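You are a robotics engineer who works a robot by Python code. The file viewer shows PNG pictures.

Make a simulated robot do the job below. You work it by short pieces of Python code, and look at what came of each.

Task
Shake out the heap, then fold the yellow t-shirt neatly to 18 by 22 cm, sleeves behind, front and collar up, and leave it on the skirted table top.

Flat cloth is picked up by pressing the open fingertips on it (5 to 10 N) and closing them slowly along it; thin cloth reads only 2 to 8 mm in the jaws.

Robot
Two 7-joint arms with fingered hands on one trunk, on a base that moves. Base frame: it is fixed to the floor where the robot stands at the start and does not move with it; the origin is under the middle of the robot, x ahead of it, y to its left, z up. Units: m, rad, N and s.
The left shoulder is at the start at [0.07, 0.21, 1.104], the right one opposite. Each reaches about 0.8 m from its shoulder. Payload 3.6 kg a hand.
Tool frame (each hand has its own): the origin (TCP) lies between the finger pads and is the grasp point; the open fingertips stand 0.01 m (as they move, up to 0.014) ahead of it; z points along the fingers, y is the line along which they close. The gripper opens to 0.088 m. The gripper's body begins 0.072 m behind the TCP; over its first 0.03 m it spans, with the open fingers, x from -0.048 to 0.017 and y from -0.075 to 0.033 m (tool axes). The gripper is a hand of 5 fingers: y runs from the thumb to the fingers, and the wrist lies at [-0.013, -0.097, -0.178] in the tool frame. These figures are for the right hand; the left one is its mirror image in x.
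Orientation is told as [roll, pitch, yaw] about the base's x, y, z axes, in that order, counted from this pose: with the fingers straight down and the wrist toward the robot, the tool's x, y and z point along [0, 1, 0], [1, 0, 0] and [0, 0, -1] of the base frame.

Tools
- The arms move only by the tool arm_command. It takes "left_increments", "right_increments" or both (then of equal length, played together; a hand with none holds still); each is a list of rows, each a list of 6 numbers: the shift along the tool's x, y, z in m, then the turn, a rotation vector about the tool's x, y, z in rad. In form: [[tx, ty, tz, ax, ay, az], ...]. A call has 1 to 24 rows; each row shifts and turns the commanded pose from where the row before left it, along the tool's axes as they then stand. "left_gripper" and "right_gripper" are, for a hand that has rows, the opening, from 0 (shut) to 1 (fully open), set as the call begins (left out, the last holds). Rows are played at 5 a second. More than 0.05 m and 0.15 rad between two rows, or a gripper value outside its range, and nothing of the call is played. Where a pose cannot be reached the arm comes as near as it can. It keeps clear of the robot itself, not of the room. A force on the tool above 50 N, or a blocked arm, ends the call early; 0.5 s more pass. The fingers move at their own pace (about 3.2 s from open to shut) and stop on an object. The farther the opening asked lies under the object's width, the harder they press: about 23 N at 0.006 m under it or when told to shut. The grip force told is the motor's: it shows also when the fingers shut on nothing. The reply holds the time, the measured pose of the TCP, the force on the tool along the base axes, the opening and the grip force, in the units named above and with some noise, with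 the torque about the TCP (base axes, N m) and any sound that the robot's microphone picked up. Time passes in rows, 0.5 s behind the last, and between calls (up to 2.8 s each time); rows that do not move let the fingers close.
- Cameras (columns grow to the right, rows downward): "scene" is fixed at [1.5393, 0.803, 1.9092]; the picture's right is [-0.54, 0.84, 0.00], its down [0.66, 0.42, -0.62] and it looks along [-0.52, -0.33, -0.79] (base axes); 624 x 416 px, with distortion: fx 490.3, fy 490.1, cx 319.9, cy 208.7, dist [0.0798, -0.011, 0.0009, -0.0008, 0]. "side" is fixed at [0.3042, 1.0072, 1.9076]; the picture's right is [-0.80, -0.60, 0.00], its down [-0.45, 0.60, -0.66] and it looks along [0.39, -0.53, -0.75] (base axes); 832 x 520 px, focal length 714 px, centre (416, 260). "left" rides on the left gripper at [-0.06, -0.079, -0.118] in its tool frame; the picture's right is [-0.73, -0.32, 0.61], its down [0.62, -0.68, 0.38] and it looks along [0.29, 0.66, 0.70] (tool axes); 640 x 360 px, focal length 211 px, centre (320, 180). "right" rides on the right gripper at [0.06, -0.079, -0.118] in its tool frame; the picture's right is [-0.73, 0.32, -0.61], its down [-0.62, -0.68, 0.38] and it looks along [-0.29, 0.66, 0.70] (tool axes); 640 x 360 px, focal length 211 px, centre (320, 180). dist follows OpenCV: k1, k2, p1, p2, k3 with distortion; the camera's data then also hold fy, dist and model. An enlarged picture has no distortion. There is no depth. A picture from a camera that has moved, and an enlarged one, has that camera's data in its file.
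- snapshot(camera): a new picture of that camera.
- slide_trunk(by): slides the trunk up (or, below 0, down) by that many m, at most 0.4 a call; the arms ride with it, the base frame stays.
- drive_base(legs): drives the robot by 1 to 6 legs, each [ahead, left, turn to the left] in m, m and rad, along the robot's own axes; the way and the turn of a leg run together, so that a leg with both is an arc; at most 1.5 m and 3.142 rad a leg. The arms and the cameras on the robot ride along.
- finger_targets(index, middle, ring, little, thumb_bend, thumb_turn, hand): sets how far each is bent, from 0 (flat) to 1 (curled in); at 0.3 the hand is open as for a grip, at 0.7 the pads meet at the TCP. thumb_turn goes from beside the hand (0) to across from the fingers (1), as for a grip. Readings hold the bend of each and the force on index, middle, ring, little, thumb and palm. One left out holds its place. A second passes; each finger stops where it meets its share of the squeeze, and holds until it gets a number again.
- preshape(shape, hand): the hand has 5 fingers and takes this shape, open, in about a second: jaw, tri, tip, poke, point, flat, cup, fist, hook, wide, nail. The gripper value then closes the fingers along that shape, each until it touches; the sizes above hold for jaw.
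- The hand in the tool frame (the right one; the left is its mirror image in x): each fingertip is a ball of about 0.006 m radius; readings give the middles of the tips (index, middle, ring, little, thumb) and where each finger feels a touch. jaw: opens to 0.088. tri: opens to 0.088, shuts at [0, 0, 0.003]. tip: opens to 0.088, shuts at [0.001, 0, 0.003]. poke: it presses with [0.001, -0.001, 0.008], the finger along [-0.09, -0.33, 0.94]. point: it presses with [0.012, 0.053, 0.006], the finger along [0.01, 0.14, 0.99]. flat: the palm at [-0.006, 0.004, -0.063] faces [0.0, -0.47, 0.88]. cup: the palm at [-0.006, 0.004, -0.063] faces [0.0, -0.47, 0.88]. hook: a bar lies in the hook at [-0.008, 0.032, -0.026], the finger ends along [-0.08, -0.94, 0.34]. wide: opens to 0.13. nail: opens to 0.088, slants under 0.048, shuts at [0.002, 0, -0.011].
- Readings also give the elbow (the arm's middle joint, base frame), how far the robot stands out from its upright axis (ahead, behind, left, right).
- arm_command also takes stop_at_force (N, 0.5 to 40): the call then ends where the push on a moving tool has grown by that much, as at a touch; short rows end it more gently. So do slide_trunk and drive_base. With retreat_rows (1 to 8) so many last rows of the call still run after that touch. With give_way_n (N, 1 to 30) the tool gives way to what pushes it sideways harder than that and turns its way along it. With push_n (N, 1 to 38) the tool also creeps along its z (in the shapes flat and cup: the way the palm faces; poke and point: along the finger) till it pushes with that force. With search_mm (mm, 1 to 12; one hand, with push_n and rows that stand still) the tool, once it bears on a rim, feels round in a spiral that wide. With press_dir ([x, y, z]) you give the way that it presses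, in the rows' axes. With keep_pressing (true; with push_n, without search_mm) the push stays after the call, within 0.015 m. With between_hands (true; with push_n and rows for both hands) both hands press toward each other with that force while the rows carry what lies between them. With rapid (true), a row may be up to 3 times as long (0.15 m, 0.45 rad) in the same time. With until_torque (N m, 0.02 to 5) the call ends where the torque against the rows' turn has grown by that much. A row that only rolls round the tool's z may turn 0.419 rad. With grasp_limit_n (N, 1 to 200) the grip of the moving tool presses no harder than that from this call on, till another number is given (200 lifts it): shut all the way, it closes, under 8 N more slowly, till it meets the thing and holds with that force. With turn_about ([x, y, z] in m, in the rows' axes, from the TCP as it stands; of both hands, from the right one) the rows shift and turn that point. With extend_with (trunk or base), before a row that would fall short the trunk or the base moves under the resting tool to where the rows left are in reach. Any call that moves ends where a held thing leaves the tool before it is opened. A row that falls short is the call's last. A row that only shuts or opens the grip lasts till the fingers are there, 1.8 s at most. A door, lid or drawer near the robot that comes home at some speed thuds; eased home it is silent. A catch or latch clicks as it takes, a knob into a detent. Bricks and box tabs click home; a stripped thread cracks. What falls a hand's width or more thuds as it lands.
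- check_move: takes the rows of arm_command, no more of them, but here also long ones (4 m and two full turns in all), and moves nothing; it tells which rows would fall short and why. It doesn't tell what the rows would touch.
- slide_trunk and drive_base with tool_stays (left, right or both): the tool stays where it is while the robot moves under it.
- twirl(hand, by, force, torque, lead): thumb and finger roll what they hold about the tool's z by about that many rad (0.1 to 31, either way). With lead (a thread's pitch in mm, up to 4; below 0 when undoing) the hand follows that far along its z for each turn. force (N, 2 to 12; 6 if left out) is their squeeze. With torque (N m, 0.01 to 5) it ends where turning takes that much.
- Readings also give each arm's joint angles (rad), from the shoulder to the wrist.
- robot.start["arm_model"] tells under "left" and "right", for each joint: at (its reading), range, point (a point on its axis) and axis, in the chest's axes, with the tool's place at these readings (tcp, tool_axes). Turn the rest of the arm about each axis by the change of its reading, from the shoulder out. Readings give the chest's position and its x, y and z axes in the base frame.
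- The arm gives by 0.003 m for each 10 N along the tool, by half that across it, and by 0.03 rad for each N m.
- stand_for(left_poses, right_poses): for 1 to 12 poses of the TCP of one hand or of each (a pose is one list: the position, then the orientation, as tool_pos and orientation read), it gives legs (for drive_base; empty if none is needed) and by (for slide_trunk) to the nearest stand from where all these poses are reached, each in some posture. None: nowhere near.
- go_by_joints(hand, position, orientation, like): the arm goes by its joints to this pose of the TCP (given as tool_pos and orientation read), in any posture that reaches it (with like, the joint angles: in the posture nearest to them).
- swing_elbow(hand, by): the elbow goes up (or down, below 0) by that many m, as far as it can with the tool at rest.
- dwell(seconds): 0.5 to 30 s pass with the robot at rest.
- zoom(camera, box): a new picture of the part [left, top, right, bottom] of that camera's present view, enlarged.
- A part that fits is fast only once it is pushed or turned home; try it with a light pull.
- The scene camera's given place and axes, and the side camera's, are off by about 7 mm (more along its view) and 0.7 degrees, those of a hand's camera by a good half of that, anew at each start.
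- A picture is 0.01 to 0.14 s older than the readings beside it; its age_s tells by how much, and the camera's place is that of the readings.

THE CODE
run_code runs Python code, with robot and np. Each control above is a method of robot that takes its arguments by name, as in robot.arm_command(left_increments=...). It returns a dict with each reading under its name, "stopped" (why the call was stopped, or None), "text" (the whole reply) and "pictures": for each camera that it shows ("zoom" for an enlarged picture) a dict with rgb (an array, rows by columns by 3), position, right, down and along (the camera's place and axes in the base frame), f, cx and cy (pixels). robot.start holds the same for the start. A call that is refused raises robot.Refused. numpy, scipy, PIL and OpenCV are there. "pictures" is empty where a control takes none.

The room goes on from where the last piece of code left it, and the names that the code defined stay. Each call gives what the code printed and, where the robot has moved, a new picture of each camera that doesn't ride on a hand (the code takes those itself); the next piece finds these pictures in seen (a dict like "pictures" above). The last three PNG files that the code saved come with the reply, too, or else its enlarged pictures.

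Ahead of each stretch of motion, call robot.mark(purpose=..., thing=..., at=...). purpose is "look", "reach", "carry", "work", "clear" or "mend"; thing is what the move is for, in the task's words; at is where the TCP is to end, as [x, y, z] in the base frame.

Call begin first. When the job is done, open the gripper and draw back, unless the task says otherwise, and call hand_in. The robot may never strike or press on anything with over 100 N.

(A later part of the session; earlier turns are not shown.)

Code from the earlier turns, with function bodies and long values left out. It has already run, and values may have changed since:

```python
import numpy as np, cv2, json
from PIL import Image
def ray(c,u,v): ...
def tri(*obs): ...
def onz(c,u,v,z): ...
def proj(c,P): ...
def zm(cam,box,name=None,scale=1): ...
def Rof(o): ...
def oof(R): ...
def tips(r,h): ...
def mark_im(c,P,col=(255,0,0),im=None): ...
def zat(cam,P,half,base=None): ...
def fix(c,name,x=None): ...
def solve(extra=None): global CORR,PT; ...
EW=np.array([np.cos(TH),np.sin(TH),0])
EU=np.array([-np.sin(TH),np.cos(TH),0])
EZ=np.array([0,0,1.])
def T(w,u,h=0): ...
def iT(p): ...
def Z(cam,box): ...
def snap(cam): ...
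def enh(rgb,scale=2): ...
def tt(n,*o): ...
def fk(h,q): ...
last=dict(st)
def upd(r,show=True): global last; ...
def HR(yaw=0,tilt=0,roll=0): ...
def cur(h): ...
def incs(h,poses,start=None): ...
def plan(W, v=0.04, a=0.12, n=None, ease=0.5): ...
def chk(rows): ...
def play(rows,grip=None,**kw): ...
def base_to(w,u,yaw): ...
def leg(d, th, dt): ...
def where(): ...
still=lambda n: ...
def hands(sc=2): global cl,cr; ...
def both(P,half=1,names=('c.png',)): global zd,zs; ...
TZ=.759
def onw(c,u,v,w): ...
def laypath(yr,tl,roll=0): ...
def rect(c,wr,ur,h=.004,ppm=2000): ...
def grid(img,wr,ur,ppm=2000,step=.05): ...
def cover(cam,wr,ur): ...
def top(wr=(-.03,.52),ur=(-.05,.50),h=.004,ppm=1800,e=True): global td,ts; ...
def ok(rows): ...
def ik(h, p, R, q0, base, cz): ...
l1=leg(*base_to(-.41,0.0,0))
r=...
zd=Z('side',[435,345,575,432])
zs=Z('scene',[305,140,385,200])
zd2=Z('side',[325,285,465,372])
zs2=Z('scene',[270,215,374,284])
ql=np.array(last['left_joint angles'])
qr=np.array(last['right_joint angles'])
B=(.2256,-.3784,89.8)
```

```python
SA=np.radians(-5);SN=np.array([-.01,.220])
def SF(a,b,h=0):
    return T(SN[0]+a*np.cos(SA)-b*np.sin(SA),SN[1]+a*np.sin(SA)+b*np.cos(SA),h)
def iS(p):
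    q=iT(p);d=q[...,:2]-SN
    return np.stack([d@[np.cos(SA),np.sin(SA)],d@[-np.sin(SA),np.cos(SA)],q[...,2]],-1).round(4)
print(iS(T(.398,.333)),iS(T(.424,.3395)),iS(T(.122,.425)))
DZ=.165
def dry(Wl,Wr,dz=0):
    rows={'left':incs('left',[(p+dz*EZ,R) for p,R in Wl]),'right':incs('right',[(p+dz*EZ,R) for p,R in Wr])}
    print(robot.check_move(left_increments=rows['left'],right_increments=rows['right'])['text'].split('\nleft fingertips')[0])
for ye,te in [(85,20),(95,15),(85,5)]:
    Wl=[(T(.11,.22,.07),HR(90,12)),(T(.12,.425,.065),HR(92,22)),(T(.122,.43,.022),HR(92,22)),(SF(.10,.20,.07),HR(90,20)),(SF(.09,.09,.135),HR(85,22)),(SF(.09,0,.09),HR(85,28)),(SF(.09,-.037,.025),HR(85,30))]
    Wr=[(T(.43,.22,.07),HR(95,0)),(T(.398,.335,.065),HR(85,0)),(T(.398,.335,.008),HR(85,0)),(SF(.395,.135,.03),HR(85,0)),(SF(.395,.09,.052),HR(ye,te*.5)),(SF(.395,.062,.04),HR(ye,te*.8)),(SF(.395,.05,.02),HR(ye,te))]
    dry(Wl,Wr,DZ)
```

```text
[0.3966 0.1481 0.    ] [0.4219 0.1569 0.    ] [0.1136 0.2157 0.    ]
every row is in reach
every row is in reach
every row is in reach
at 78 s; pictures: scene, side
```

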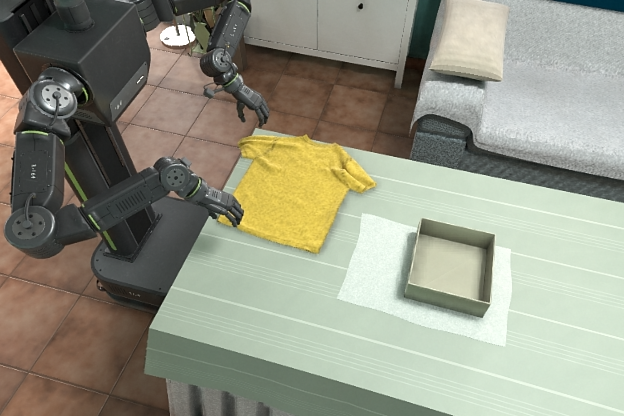

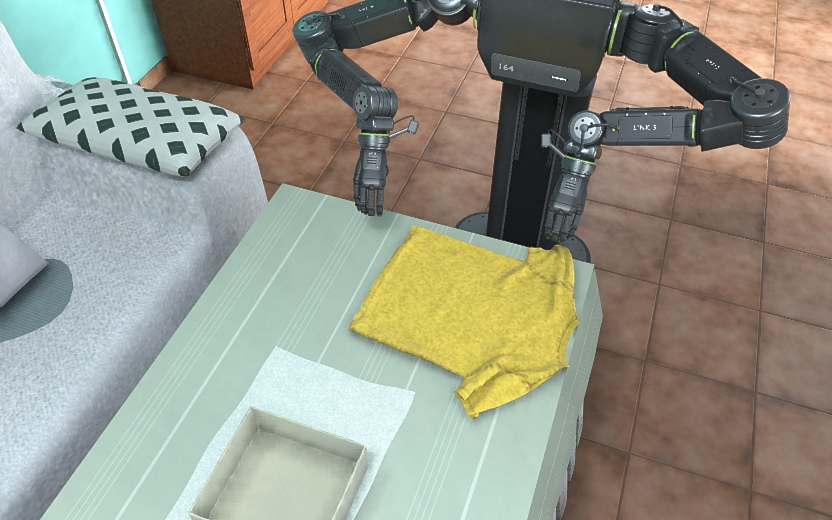

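```python
rows=plan({'left':[(T(.11,.22,.19),HR(90,12)),(T(.12,.425,.05+DZ),HR(92,22))],'right':[(T(.43,.22,.18),HR(95,0)),(T(.398,.337,.045+DZ),HR(85,0))]},v=.04)
if ok(rows):
    robot.mark(purpose='reach',thing='yellow t-shirt sleeve and hem',at=list(map(float,T(.122,.425,.02))))
    play(rows,{'left':.4,'right':.3})
    r=upd(robot.slide_trunk(by=-DZ));where();print(last['left_elbow'],last['right_elbow'],last['left_joint angles'],last['right_joint angles'])
    cl=Z('left',[240,120,480,300]);cr=Z('right',[160,120,400,300])
    for c,h,n in ((cl,'left','a.png'),(cr,'right','b.png')):
        enh(c['rgb']).save(n);print(iT(tips(last,h)))
else: chk(rows)
```

```text
t 82.2 stopped None
  left [0.1196 0.4244 0.2151] ori [  0.1 -22.1  91.9] F [-0.1, 0.2, 0.5] w 0.0349 g 0.1 ff [0.0, 0.0, 0.1, 0.0, 0.0, 0.1]
  right [0.3976 0.3368 0.2106] ori [ 0.1  0.1 84.8] F [0.3, 0.6, 0.5] w 0.0269 g 0.1 ff [0.0, 0.0, 0.0, 0.0, 0.0, 0.0]
  > left joints allow a turn about the tool's z of: [0.175, -0.524]
  > right joints allow a turn about the tool's z of: [0.873, -0.349]
  > stops so far: 1
t 84.9 stopped None
  left [0.1193 0.4243 0.0507] ori [  0.  -22.2  91.9] F [-0.2, 0.0, 0.3] w 0.0349 g 0.2 ff [0.0, 0.0, 0.0, 0.1, 0.1, 0.0]
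  right [0.3972 0.3368 0.0454] ori [ 0.1  0.1 84.8] F [-0.5, 1.1, -0.2] w 0.0269 g 0.0 ff [0.1, 0.1, 0.0, 0.0, 0.0, 0.1]
  > stops so far: 1
base [ 0.2256 -0.3784] 89.8 chest z 0.9675 [-0.504, 0.436]
[0.585, -0.034, 0.977] [1.121, 0.105, 0.952] [1.628, 0.183, -1.869, 0.738, 0.96, -0.653, 1.061] [1.496, 0.435, -1.353, 1.061, -2.149, 1.203, -2.393]
[[0.1231 0.4477 0.0569]
 [0.1094 0.4465 0.057 ]
 [0.095  0.4447 0.0601]
 [0.0832 0.4439 0.0707]
 [0.1194 0.4031 0.0389]]
[[0.3938 0.3558 0.0421]
 [0.4078 0.355  0.0418]
 [0.423  0.3543 0.0454]
 [0.4351 0.3546 0.0557]
 [0.3954 0.3169 0.0445]]
at 85 s; pictures: scene, side, a.png, b.png
```

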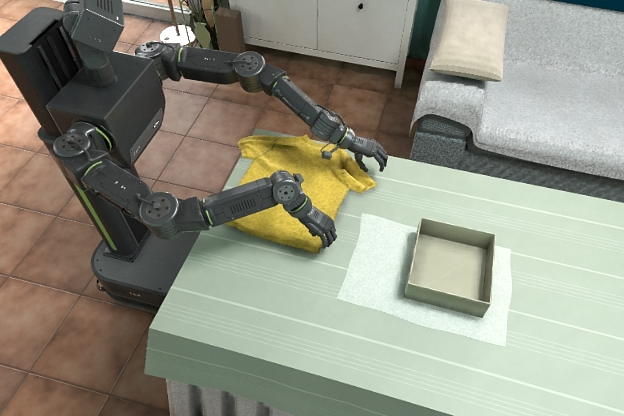

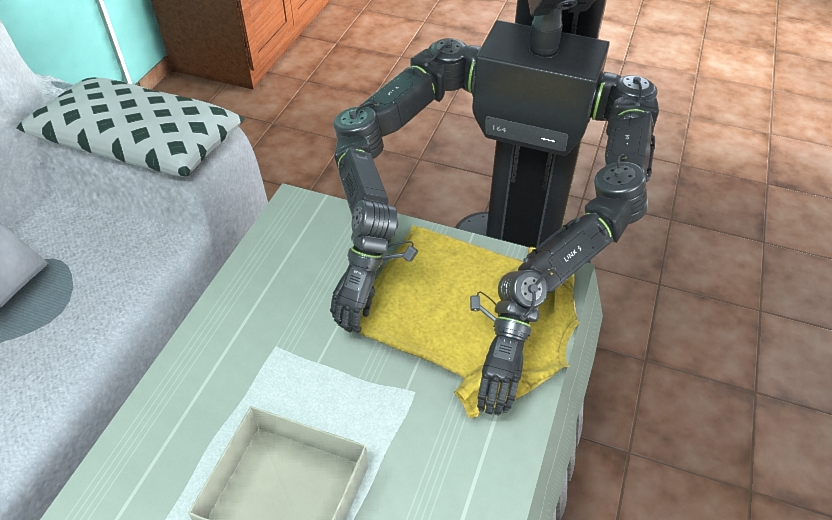

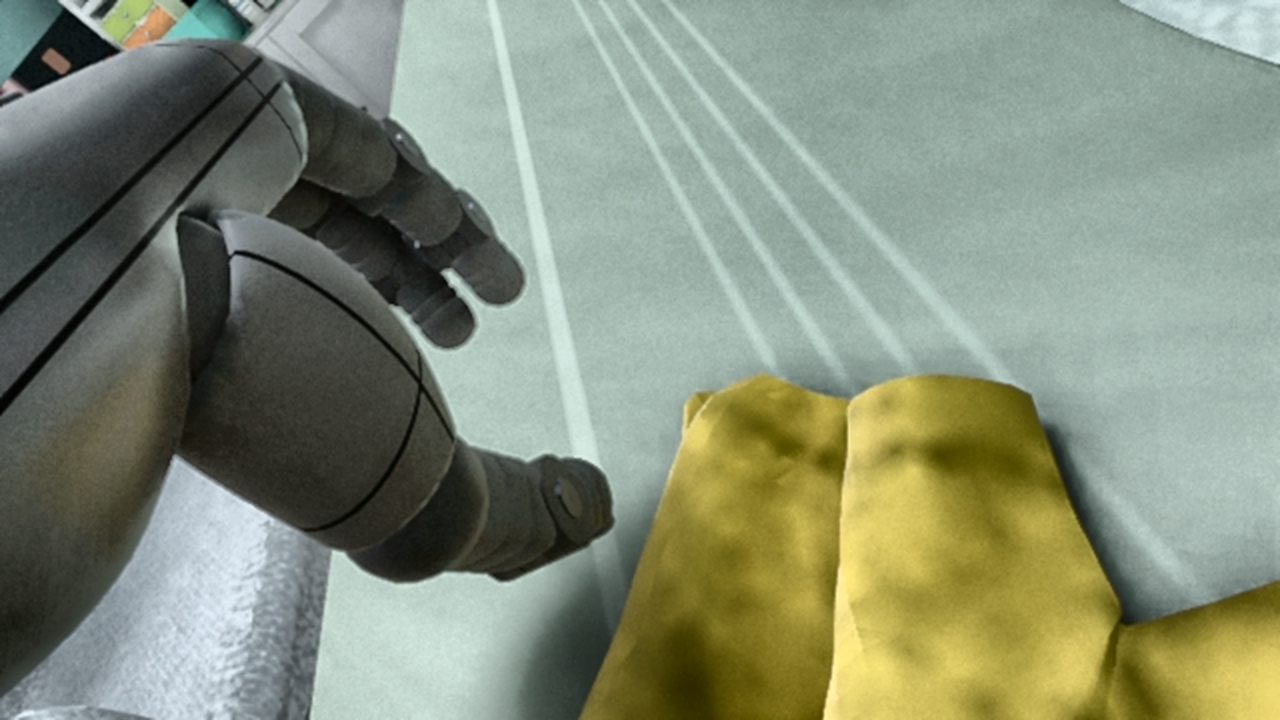

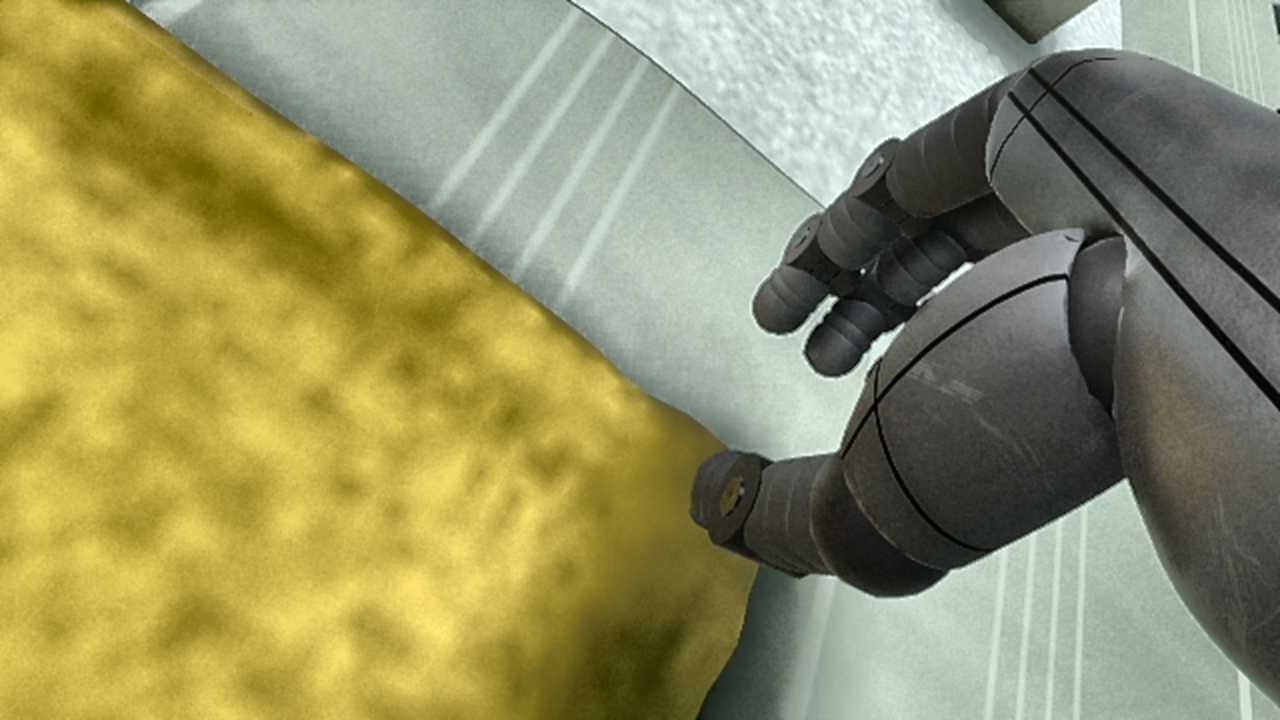

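```python
print([iT(onz(cl,u/2,v/2,TZ+.012)) for u,v in [(688,395),(685,430),(640,560),(590,700),(765,375),(848,400),(835,620)]])
print([iT(onz(cr,u/2,v/2,TZ+.005)) for u,v in [(340,155),(630,380),(720,440),(755,580),(700,715)]])
for yw,tl in [(95,10),(95,13),(100,15),(105,18)]:
    print(yw,tl,ok(plan({'left':[(T(.123,.428,.018),HR(yw,tl))]},v=.02)),ik('left',T(.123,.428,.018),HR(yw,tl),np.array(last['left_joint angles']),B,.9675))
```

```text
[array([0.1368, 0.44  , 0.012 ]), array([0.1335, 0.432 , 0.012 ]), array([0.1161, 0.4101, 0.012 ]), array([0.0998, 0.3903, 0.012 ]), array([0.1532, 0.4324, 0.012 ]), array([0.1643, 0.4162, 0.012 ]), array([0.1457, 0.3823, 0.012 ])]
[array([0.3116, 0.3546, 0.005 ]), array([0.3838, 0.3454, 0.005 ]), array([0.409 , 0.3441, 0.005 ]), array([0.4281, 0.32  , 0.005 ]), array([0.4246, 0.2922, 0.005 ])]
95 10 False (array([ 1.5 , -0.07, -1.61,  0.19,  1.18, -0.66,  0.57]), np.float64(0.0061), np.float64(0.084))
95 13 False (array([ 1.5 , -0.07, -1.65,  0.19,  1.17, -0.65,  0.6 ]), np.float64(0.0038), np.float64(0.051))
100 15 False (array([ 1.5 , -0.1 , -1.71,  0.19,  1.1 , -0.67,  0.78]), np.float64(0.0032), np.float64(0.042))
105 18 False (array([ 1.5 , -0.12, -1.79,  0.19,  1.02, -0.7 ,  0.97]), np.float64(0.0025), np.float64(0.033))
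at 85 s; pictures: scene, side
```

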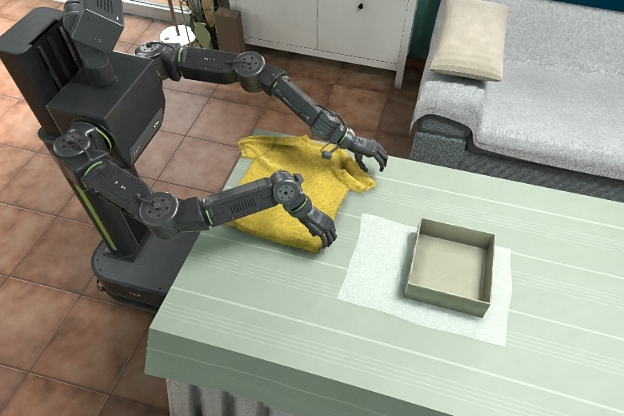

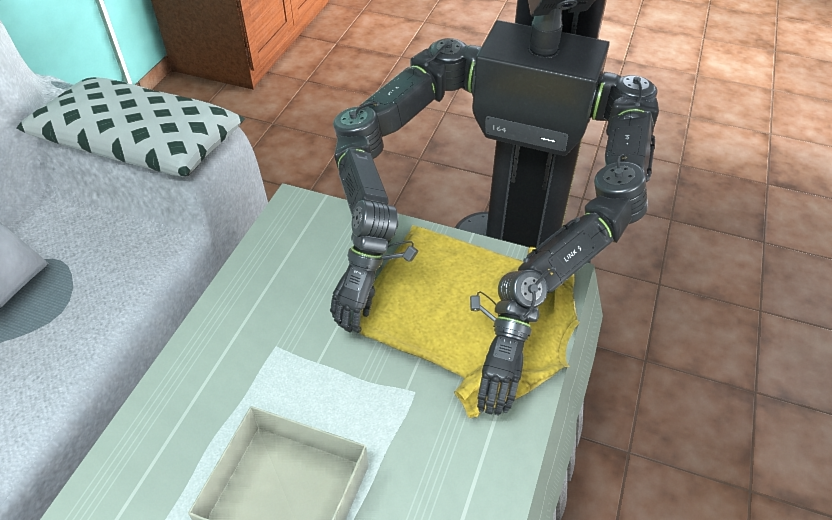

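```python
rows=plan({'left':[(T(.130,.424,.0185),HR(94,19))],'right':[(T(.398,.339,.0105),HR(85,0))]},v=.012)
if not ok(rows):
    rows=plan({'left':[(T(.130,.424,.0195),HR(92,22))],'right':[(T(.398,.339,.0105),HR(85,0))]},v=.012)
play(rows)
r=upd(robot.arm_command(left_increments=still(5),right_increments=still(5),push_n=5))
print(iT(tips(last,'left')),iT(tips(last,'right')))
cl=Z('left',[240,120,480,300]);cr=Z('right',[160,120,400,300])
enh(np.vstack([cl['rgb'],cr['rgb']]),1.5).save('a.png')
```

```text
t 86.5 stopped None
  left [0.1305 0.4243 0.0191] ori [  0.  -18.9  94.1] F [-0.4, -0.3, 2.8] w 0.0347 g 0.0 ff [0.0, 0.0, 0.0, 0.1, 0.0, 0.0]
  right [0.3986 0.3388 0.0103] ori [ 0.1  0.2 85.3] F [-0.5, 0.4, 1.0] w 0.0269 g 0.0 ff [0.0, 0.0, 0.0, 0.0, 0.0, 0.0]
  > left joints allow a turn about the tool's z of: [0.349, -0.175]
  > right joints allow a turn about the tool's z of: [0.873, -0.349]
  > stops so far: 1
t 87.6 stopped None
  left [0.1302 0.424  0.0186] ori [  0.  -18.9  94.1] F [0.2, -0.2, 4.0] w 0.0355 g 0.0 ff [0.0, 0.1, 0.1, 0.0, 0.1, 0.0]
  right [0.3985 0.3387 0.0101] ori [ 0.1  0.2 85.3] F [-0.8, 0.4, 5.3] w 0.0253 g 0.1 ff [0.0, 0.1, 0.0, 0.1, 0.1, 0.0]
  > left joints allow a turn about the tool's z of: [0.175, -0.175]
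  > right joints allow a turn about the tool's z of: [0.873, -0.349]
  > stops so far: 1
[[0.1332 0.4478 0.0235]
 [0.1195 0.4461 0.0236]
 [0.1052 0.4439 0.0268]
 [0.0934 0.4433 0.0374]
 [0.1313 0.4021 0.009 ]] [[0.3949 0.3577 0.0067]
 [0.409  0.357  0.0065]
 [0.4241 0.3564 0.0101]
 [0.4362 0.3569 0.0203]
 [0.3963 0.3198 0.0075]]
at 88 s; pictures: scene, side, a.png
```

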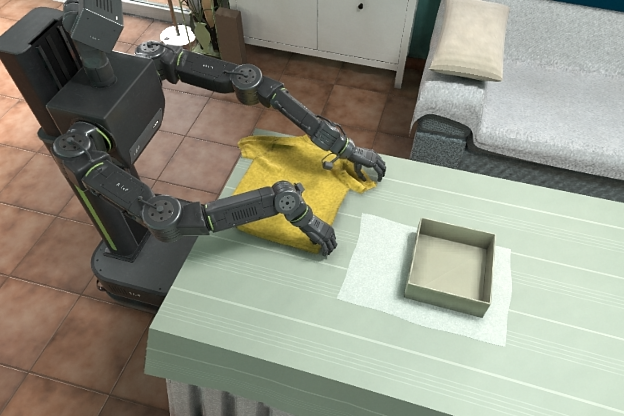

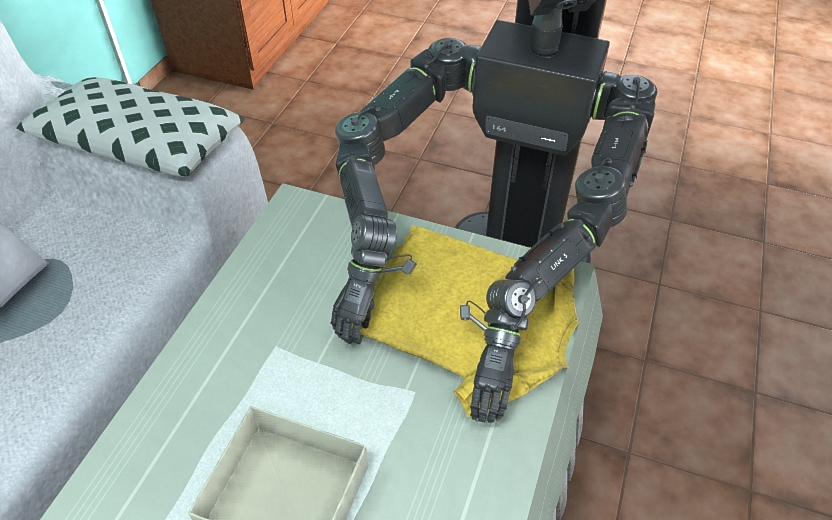

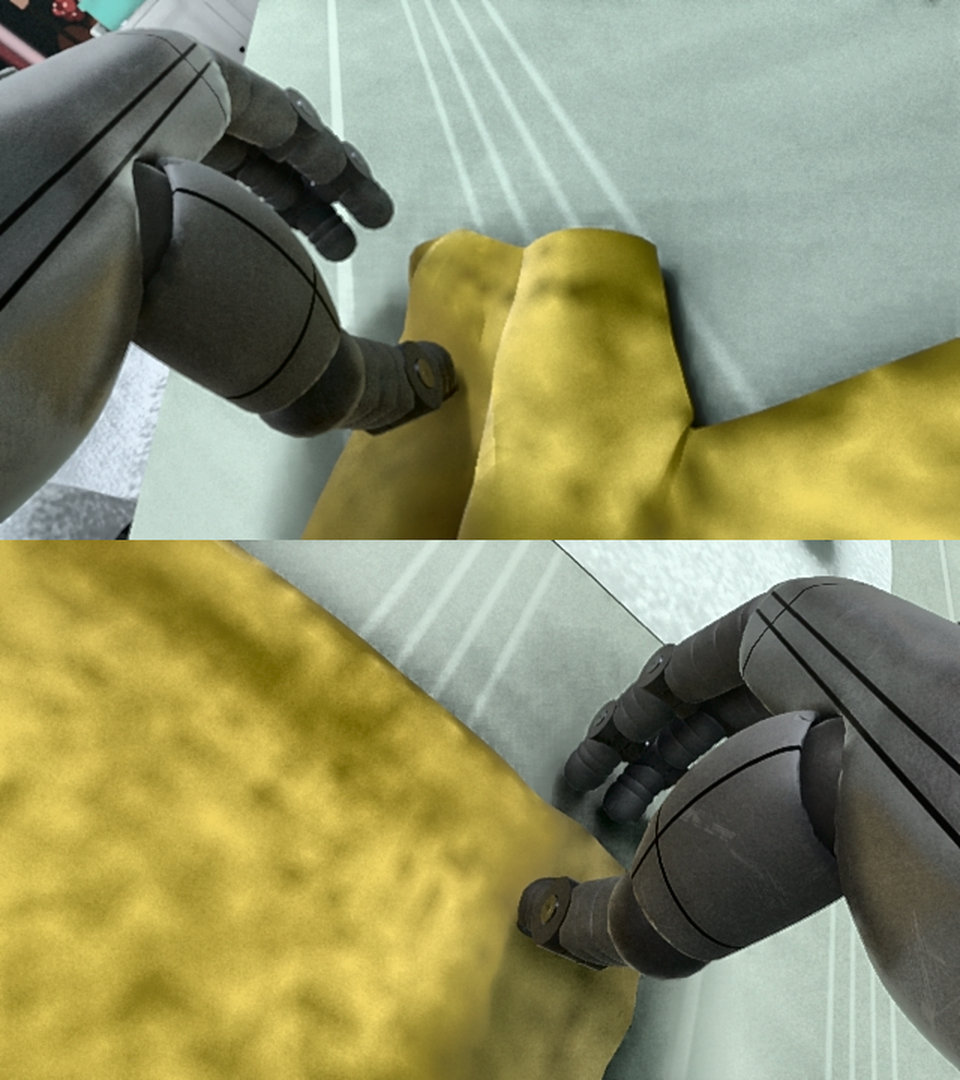

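```python
p,R=cur('left');d=R.T@(-.006*EZ-.005*EU)
lr=[[0.]*6]+[[*map(float,d/6),0,0,0]]*6+still(2)
r=upd(robot.arm_command(left_increments=lr,right_increments=still(9),left_gripper=0,right_gripper=0))
print(last['left_fingertips'],last['right_fingertips'])
robot.mark(purpose='work',thing='yellow t-shirt (fold far side)',at=list(map(float,SF(.09,-.037,.025))))
rows=plan({'left':[(SF(.112,.207,.04),HR(92,19)),(SF(.095,.185,.085),HR(90,19))],'right':[(SF(.397,.15,.022),HR(85,0)),(SF(.397,.136,.040),HR(85,3))]},v=.018)
play(rows)
cl=snap('left');cr=snap('right');enh(np.vstack([cl['rgb'],cr['rgb']]),1.7).save('a.png')
both(T(.22,.3,.03),1.0)
```

```text
t 91.8 stopped None
  left [0.1302 0.4191 0.0109] ori [  0.  -19.   94.1] F [-0.3, 0.9, 2.2] w 0.0 g 22.9 ff [0.0, 0.0, 0.0, 0.0, 0.1, 0.0]
  right [0.3982 0.3382 0.0102] ori [ 0.1  0.2 85.3] F [-0.7, -1.0, 5.1] w 0.0 g 23.0 ff [0.0, 0.0, 0.0, 0.0, 0.1, 0.1]
  > left joints allow a turn about the tool's z of: [0.349, -0.349]
  > right joints allow a turn about the tool's z of: [0.873, -0.349]
  > stops so far: 1
[[-0.0059, 0.0002, 0.003], [0.0082, 0.0006, 0.0045], [0.0225, -0.0012, 0.0007], [0.0357, -0.0001, -0.0106], [0.0008, 0.0003, 0.002]] [[0.0063, 0.0021, 0.0043], [-0.0088, 0.0024, 0.004], [-0.0238, -0.0025, -0.0003], [-0.0358, -0.0007, -0.0106], [-0.0005, -0.0047, 0.0026]]
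t 94.4 stopped None
  left [0.1011 0.3973 0.0845] ori [  0.2 -18.9  90.1] F [-0.2, 0.5, 0.1] w 0.0 g 3.3 ff [0.0, 0.0, 0.0, 0.0, 0.0, 0.0]
  right [0.3974 0.321  0.0374] ori [-0.2 -3.4 84.9] F [-0.4, 0.2, -0.7] w 0.0 g 22.7 ff [0.1, 0.0, 0.1, 0.0, 0.1, 0.0]
  > left joints allow a turn about the tool's z of: [0.349, -0.873]
  > right joints allow a turn about the tool's z of: [1.047, -0.524]
  > stops so far: 1
side picture starts at column 624
at 96 s; pictures: scene, side, a.png, c.png
```

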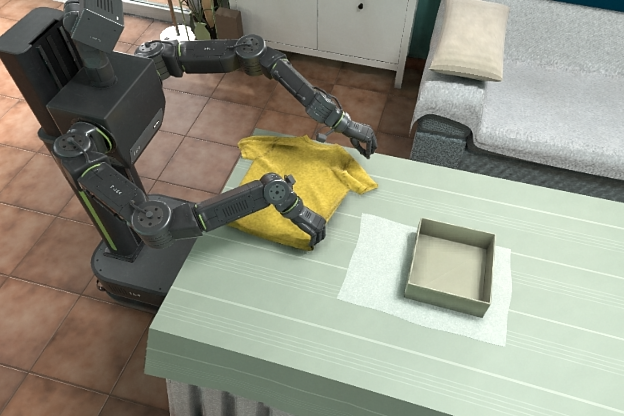

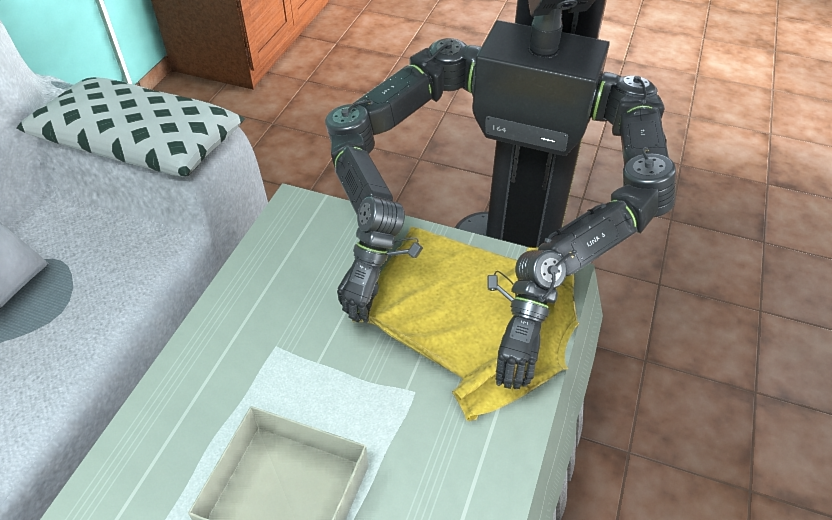

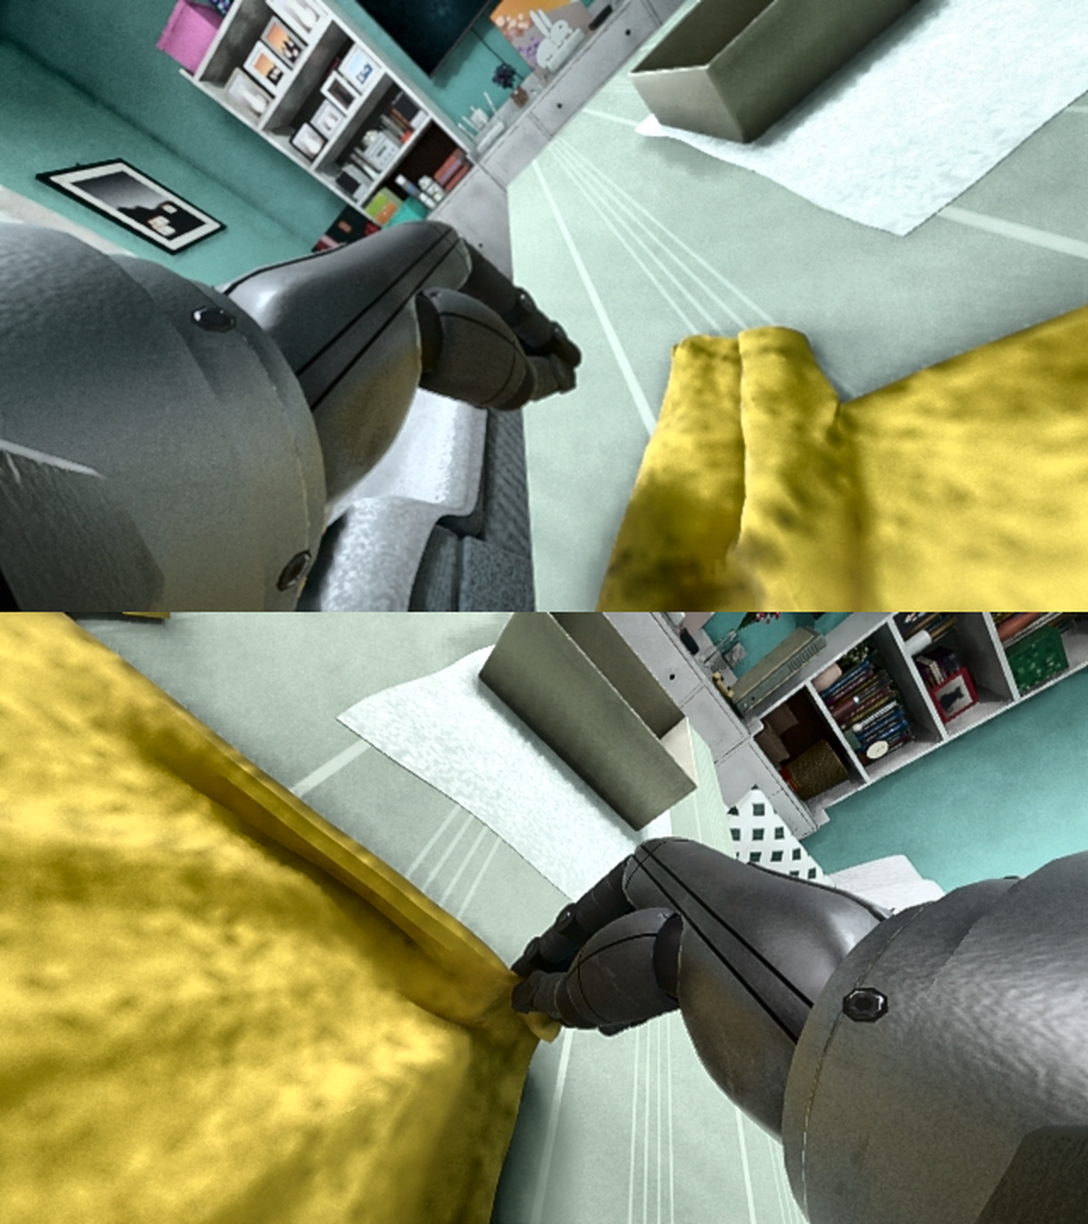

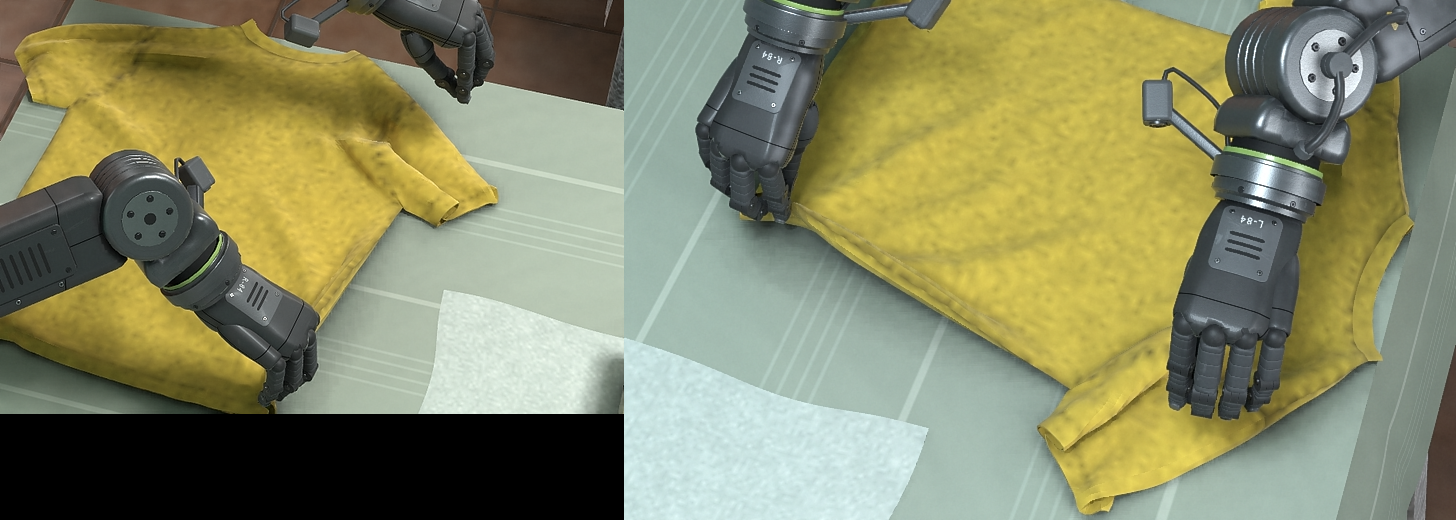

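```python
zd=Z('side',[425,365,545,440]);enh(zd['rgb'],1.4).save('a.png')
zs=Z('scene',[315,150,400,205]);enh(zs['rgb'],2).save('b.png')
zl=Z('left',[360,160,540,300]);enh(zl['rgb'],2).save('c.png')
ql=np.array(last['left_joint angles'])
for yw,tl,ro in [(10,0,45),(10,0,50),(20,3,38),(20,3,43),(30,4,35),(30,4,40),(40,5,33),(40,5,38)]:
    R=HR(yw,tl,ro);print(yw,tl,ro,ik('left',T(.145,.438,.008),R,ql,B,.9675),'cam h',round(.008+(R@[-.06,-.079,-.118])[2],3))
```

```text
10 0 45 (array([ 1.51, -0.03, -2.41,  0.19,  0.03,  0.5 ,  1.12]), np.float64(0.0079), np.float64(0.092)) cam h 0.049
10 0 50 (array([ 1.49, -0.02, -2.25,  0.19, -0.1 ,  0.47,  1.06]), np.float64(0.0044), np.float64(0.048)) cam h 0.038
20 3 38 (array([ 1.42, -0.02, -1.31,  0.19,  1.78, -0.53, -1.51]), np.float64(0.0088), np.float64(0.105)) cam h 0.06
20 3 43 (array([ 1.41, -0.02, -1.27,  0.19,  1.73, -0.5 , -1.54]), np.float64(0.0053), np.float64(0.059)) cam h 0.049
30 4 35 (array([ 1.43, -0.04, -1.31,  0.19,  1.56, -0.5 , -1.17]), np.float64(0.0082), np.float64(0.096)) cam h 0.065
30 4 40 (array([ 1.43, -0.05, -1.37,  0.19,  1.55, -0.47, -1.16]), np.float64(0.0049), np.float64(0.055)) cam h 0.054
40 5 33 (array([ 1.45, -0.06, -1.46,  0.19,  1.46, -0.48, -0.8 ]), np.float64(0.0077), np.float64(0.09)) cam h 0.067
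40 5 38 (array([ 1.44, -0.08, -1.46,  0.19,  1.33, -0.45, -0.74]), np.float64(0.0051), np.float64(0.057)) cam h 0.057
at 98 s; pictures: a.png, b.png, c.png
```

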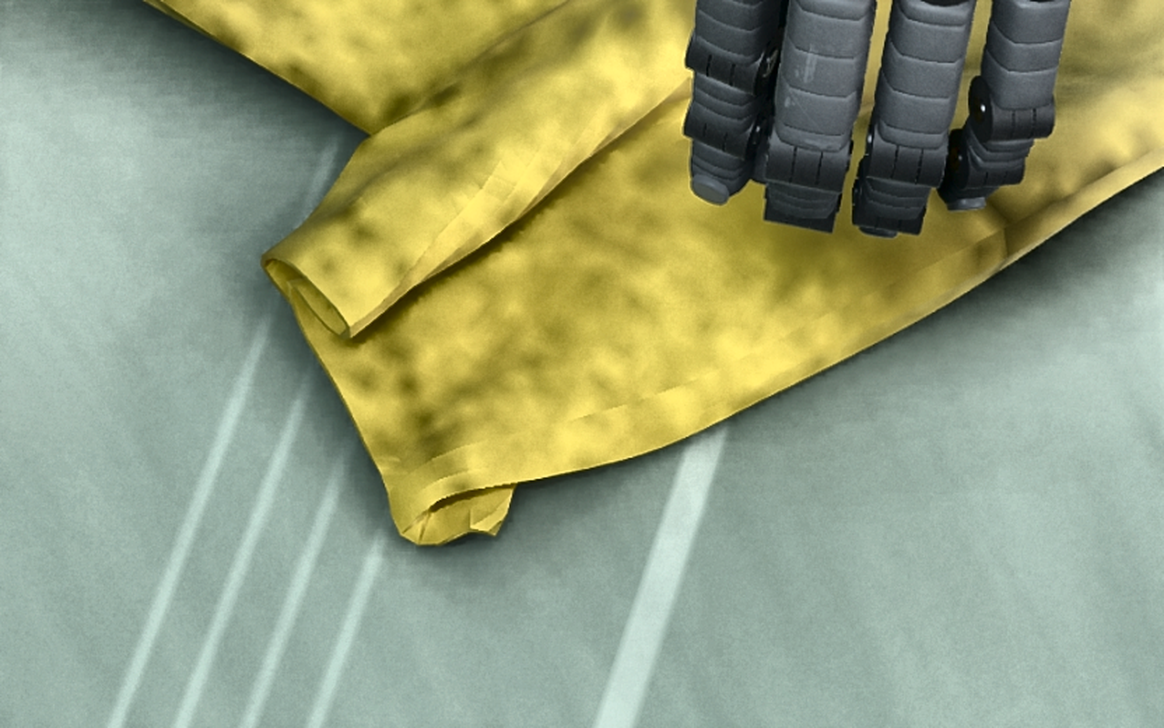

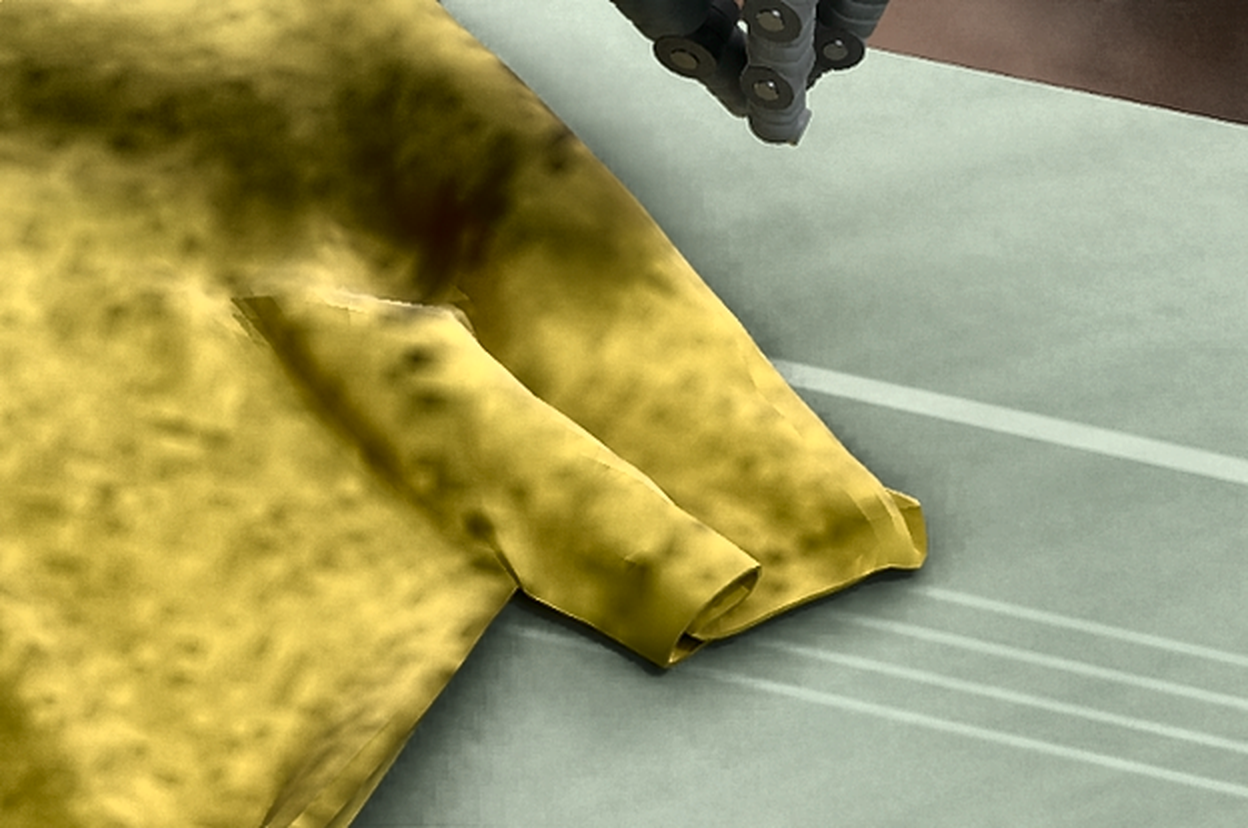

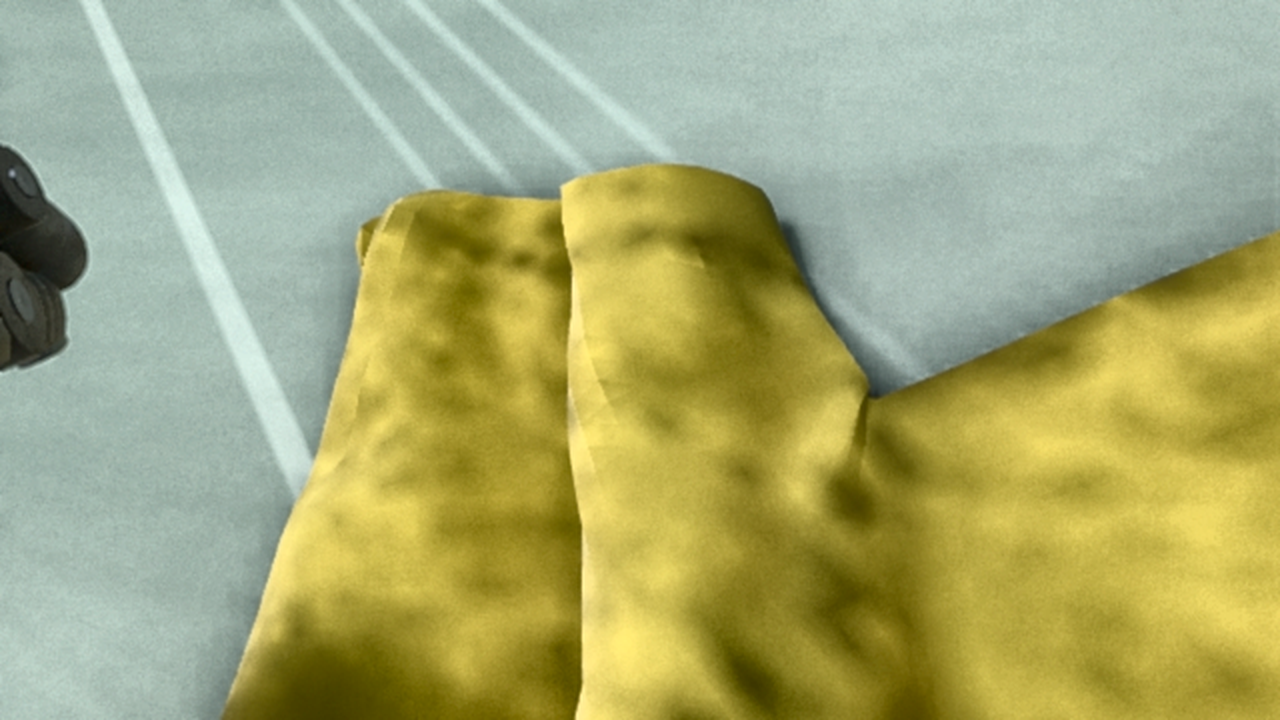

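```python
print([iT(onz(zd,u/1.4,v/1.4,TZ+.009)) for u,v in [(515,485),(620,462),(720,420),(860,350),(1005,270)]])
print([iT(onz(zl,u/2,v/2,TZ+.012)) for u,v in [(360,260),(320,440),(290,520),(225,715),(565,190),(570,420),(580,715)]])
tt('cuff top',(zd,415/1.4,543/1.4),(zs,918/2,568/2))
for w,u in [(.085,.378),(.095,.39),(.105,.40)]:
    for yw,tl in [(95,0),(95,4),(95,8),(110,4),(110,8),(110,12)]:
        q,e,ea=ik('left',T(w,u,.01),HR(yw,tl),ql,B,.9675);print(w,u,yw,tl,q[3],e,ea)
```

```text
[array([0.1292, 0.4338, 0.009 ]), array([0.1123, 0.4226, 0.009 ]), array([0.0974, 0.4078, 0.009 ]), array([0.0766, 0.3844, 0.009 ]), array([0.0553, 0.3584, 0.009 ])]
[array([0.1337, 0.4343, 0.012 ]), array([0.1112, 0.4054, 0.012 ]), array([0.1002, 0.3953, 0.012 ]), array([0.0775, 0.3723, 0.012 ]), array([0.1697, 0.4209, 0.012 ]), array([0.1475, 0.3848, 0.012 ]), array([0.1265, 0.3499, 0.012 ])]
cuff top [0.1439 0.4481 0.0021] [0.0003, 0.0003]
0.085 0.378 95 0 0.53 0.0 0.0
0.085 0.378 95 4 0.71 0.0 0.0
0.085 0.378 95 8 0.84 0.0 0.0
0.085 0.378 110 4 0.61 0.0 0.0
0.085 0.378 110 8 0.75 0.0 0.0
0.085 0.378 110 12 0.85 0.0 0.0
0.095 0.39 95 0 0.19 0.0012 0.021
0.095 0.39 95 4 0.5 0.0 0.0
0.095 0.39 95 8 0.68 0.0 0.0
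0.095 0.39 110 4 0.2 0.0001 0.002
0.095 0.39 110 8 0.55 0.0 0.0
0.095 0.39 110 12 0.69 0.0 0.0
0.105 0.4 95 0 0.19 0.0042 0.069
0.105 0.4 95 4 0.19 0.0012 0.02
0.105 0.4 95 8 0.49 0.0 0.0
0.105 0.4 110 4 0.19 0.0032 0.052
0.105 0.4 110 8 0.19 0.0007 0.011
0.105 0.4 110 12 0.48 0.0 0.0
at 98 s; pictures: none, as the robot has not moved
```

```python
robot.mark(purpose='mend',thing='yellow t-shirt sleeve (grip anew)',at=list(map(float,T(.096,.391,.012))))
rows=plan({'left':[(T(.097,.391,.05),HR(106,8)),(T(.096,.391,.0135),HR(107,6.5))]},v=.012,n=9)
if ok(rows):
    play(rows,{'left':.36})
    r=upd(robot.arm_command(left_increments=still(5),push_n=6))
    print(iT(tips(last,'left')))
    cl=Z('left',[240,120,480,300]);enh(cl['rgb'],2).save('a.png')
else: chk(rows)
```

```text
t 100.7 stopped None
  left [0.0959 0.3913 0.0132] ori [ -0.2  -6.3 106.7] F [0.4, 0.1, 0.6] w 0.0328 g 0.1 ff [0.0, 0.0, 0.0, 0.0, 0.1, 0.0]
  right [0.3977 0.321  0.0375] ori [-0.2 -3.4 84.9] F [-0.4, 0.2, -0.5] w 0.0 g 23.5 ff [0.0, 0.1, 0.0, 0.0, 0.0, 0.0]
  > left joints allow a turn about the tool's z of: [0.698, -0.175]
  > stops so far: 1
t 102.1 stopped None
  left [0.0968 0.3903 0.0117] ori [ -0.3  -6.2 106.7] F [0.5, 0.1, 6.1] w 0.0314 g 0.0 ff [0.1, 0.1, 0.0, 0.0, 0.1, 0.0]
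  right [0.3979 0.3206 0.0376] ori [-0.1 -3.4 84.9] F [-0.5, 0.3, -0.9] w 0.0 g 23.4 ff [0.1, 0.0, 0.0, 0.0, 0.0, 0.0]
  > left joints allow a turn about the tool's z of: [0.698, -0.175]
  > stops so far: 1
[[0.097  0.4124 0.0107]
 [0.0818 0.409  0.0107]
 [0.0686 0.4043 0.0144]
 [0.0558 0.4017 0.0236]
 [0.1034 0.3703 0.0074]]
at 102 s; pictures: scene, side, a.png
```

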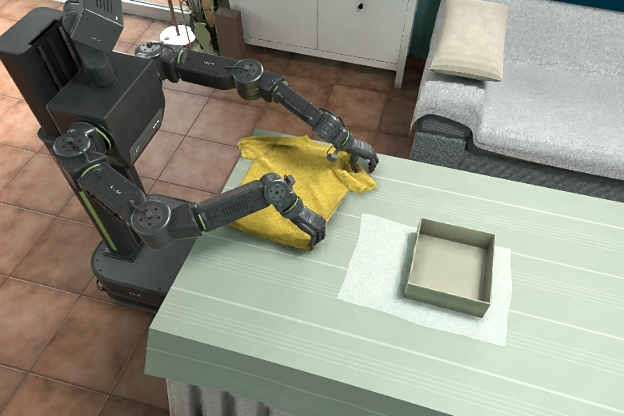

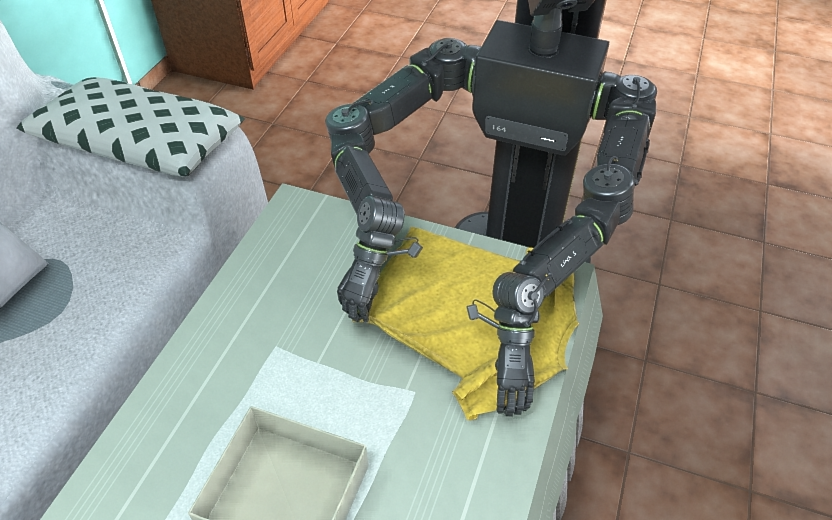

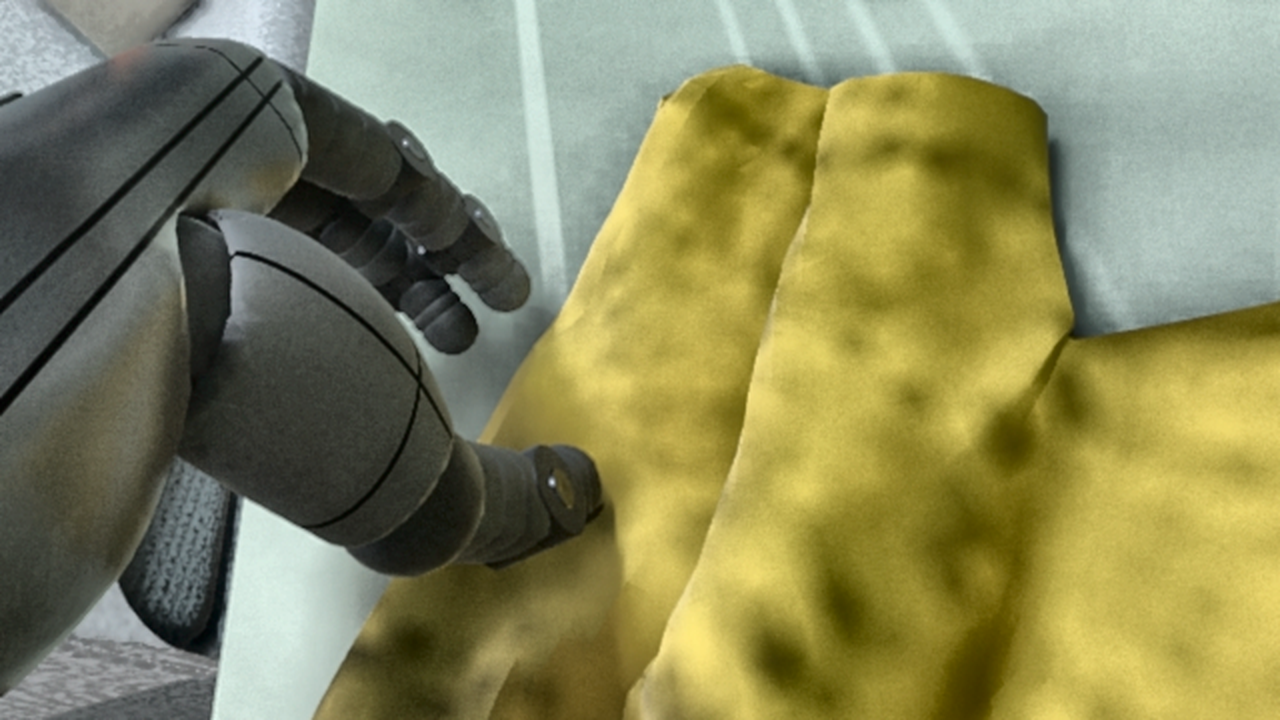

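```python
p,R=cur('left');fw=np.cos(np.radians(107))*EW+np.sin(np.radians(107))*EU;d=R.T@(-.0018*EZ-.007*fw)
r=upd(robot.arm_command(left_increments=[[0.]*6]+[[*map(float,d/5),0,0,0]]*5+still(2),left_gripper=0))
print(last['left_fingertips'])
cl=Z('left',[240,120,480,300]);enh(cl['rgb'],2).save('a.png')
```

```text
t 105.9 stopped None
  left [0.0979 0.3845 0.0094] ori [-1.000e-01 -6.400e+00  1.066e+02] F [-0.4, 1.6, 5.0] w 0.0 g 23.0 ff [0.1, 0.0, 0.0, 0.1, 0.1, 0.1]
  right [0.3978 0.3208 0.0376] ori [-0.2 -3.4 84.9] F [-0.5, 0.3, -0.6] w 0.0 g 22.7 ff [0.0, 0.0, 0.0, 0.0, 0.0, 0.0]
  > left joints allow a turn about the tool's z of: [0.698, -0.175]
  > stops so far: 1
[[-0.0053, -0.0014, 0.0028], [0.0102, -0.0026, 0.002], [0.0231, -0.0013, -0.0001], [0.0355, -0.0004, -0.0101], [0.001, 0.0017, 0.0017]]
at 106 s; pictures: scene, side, a.png
```

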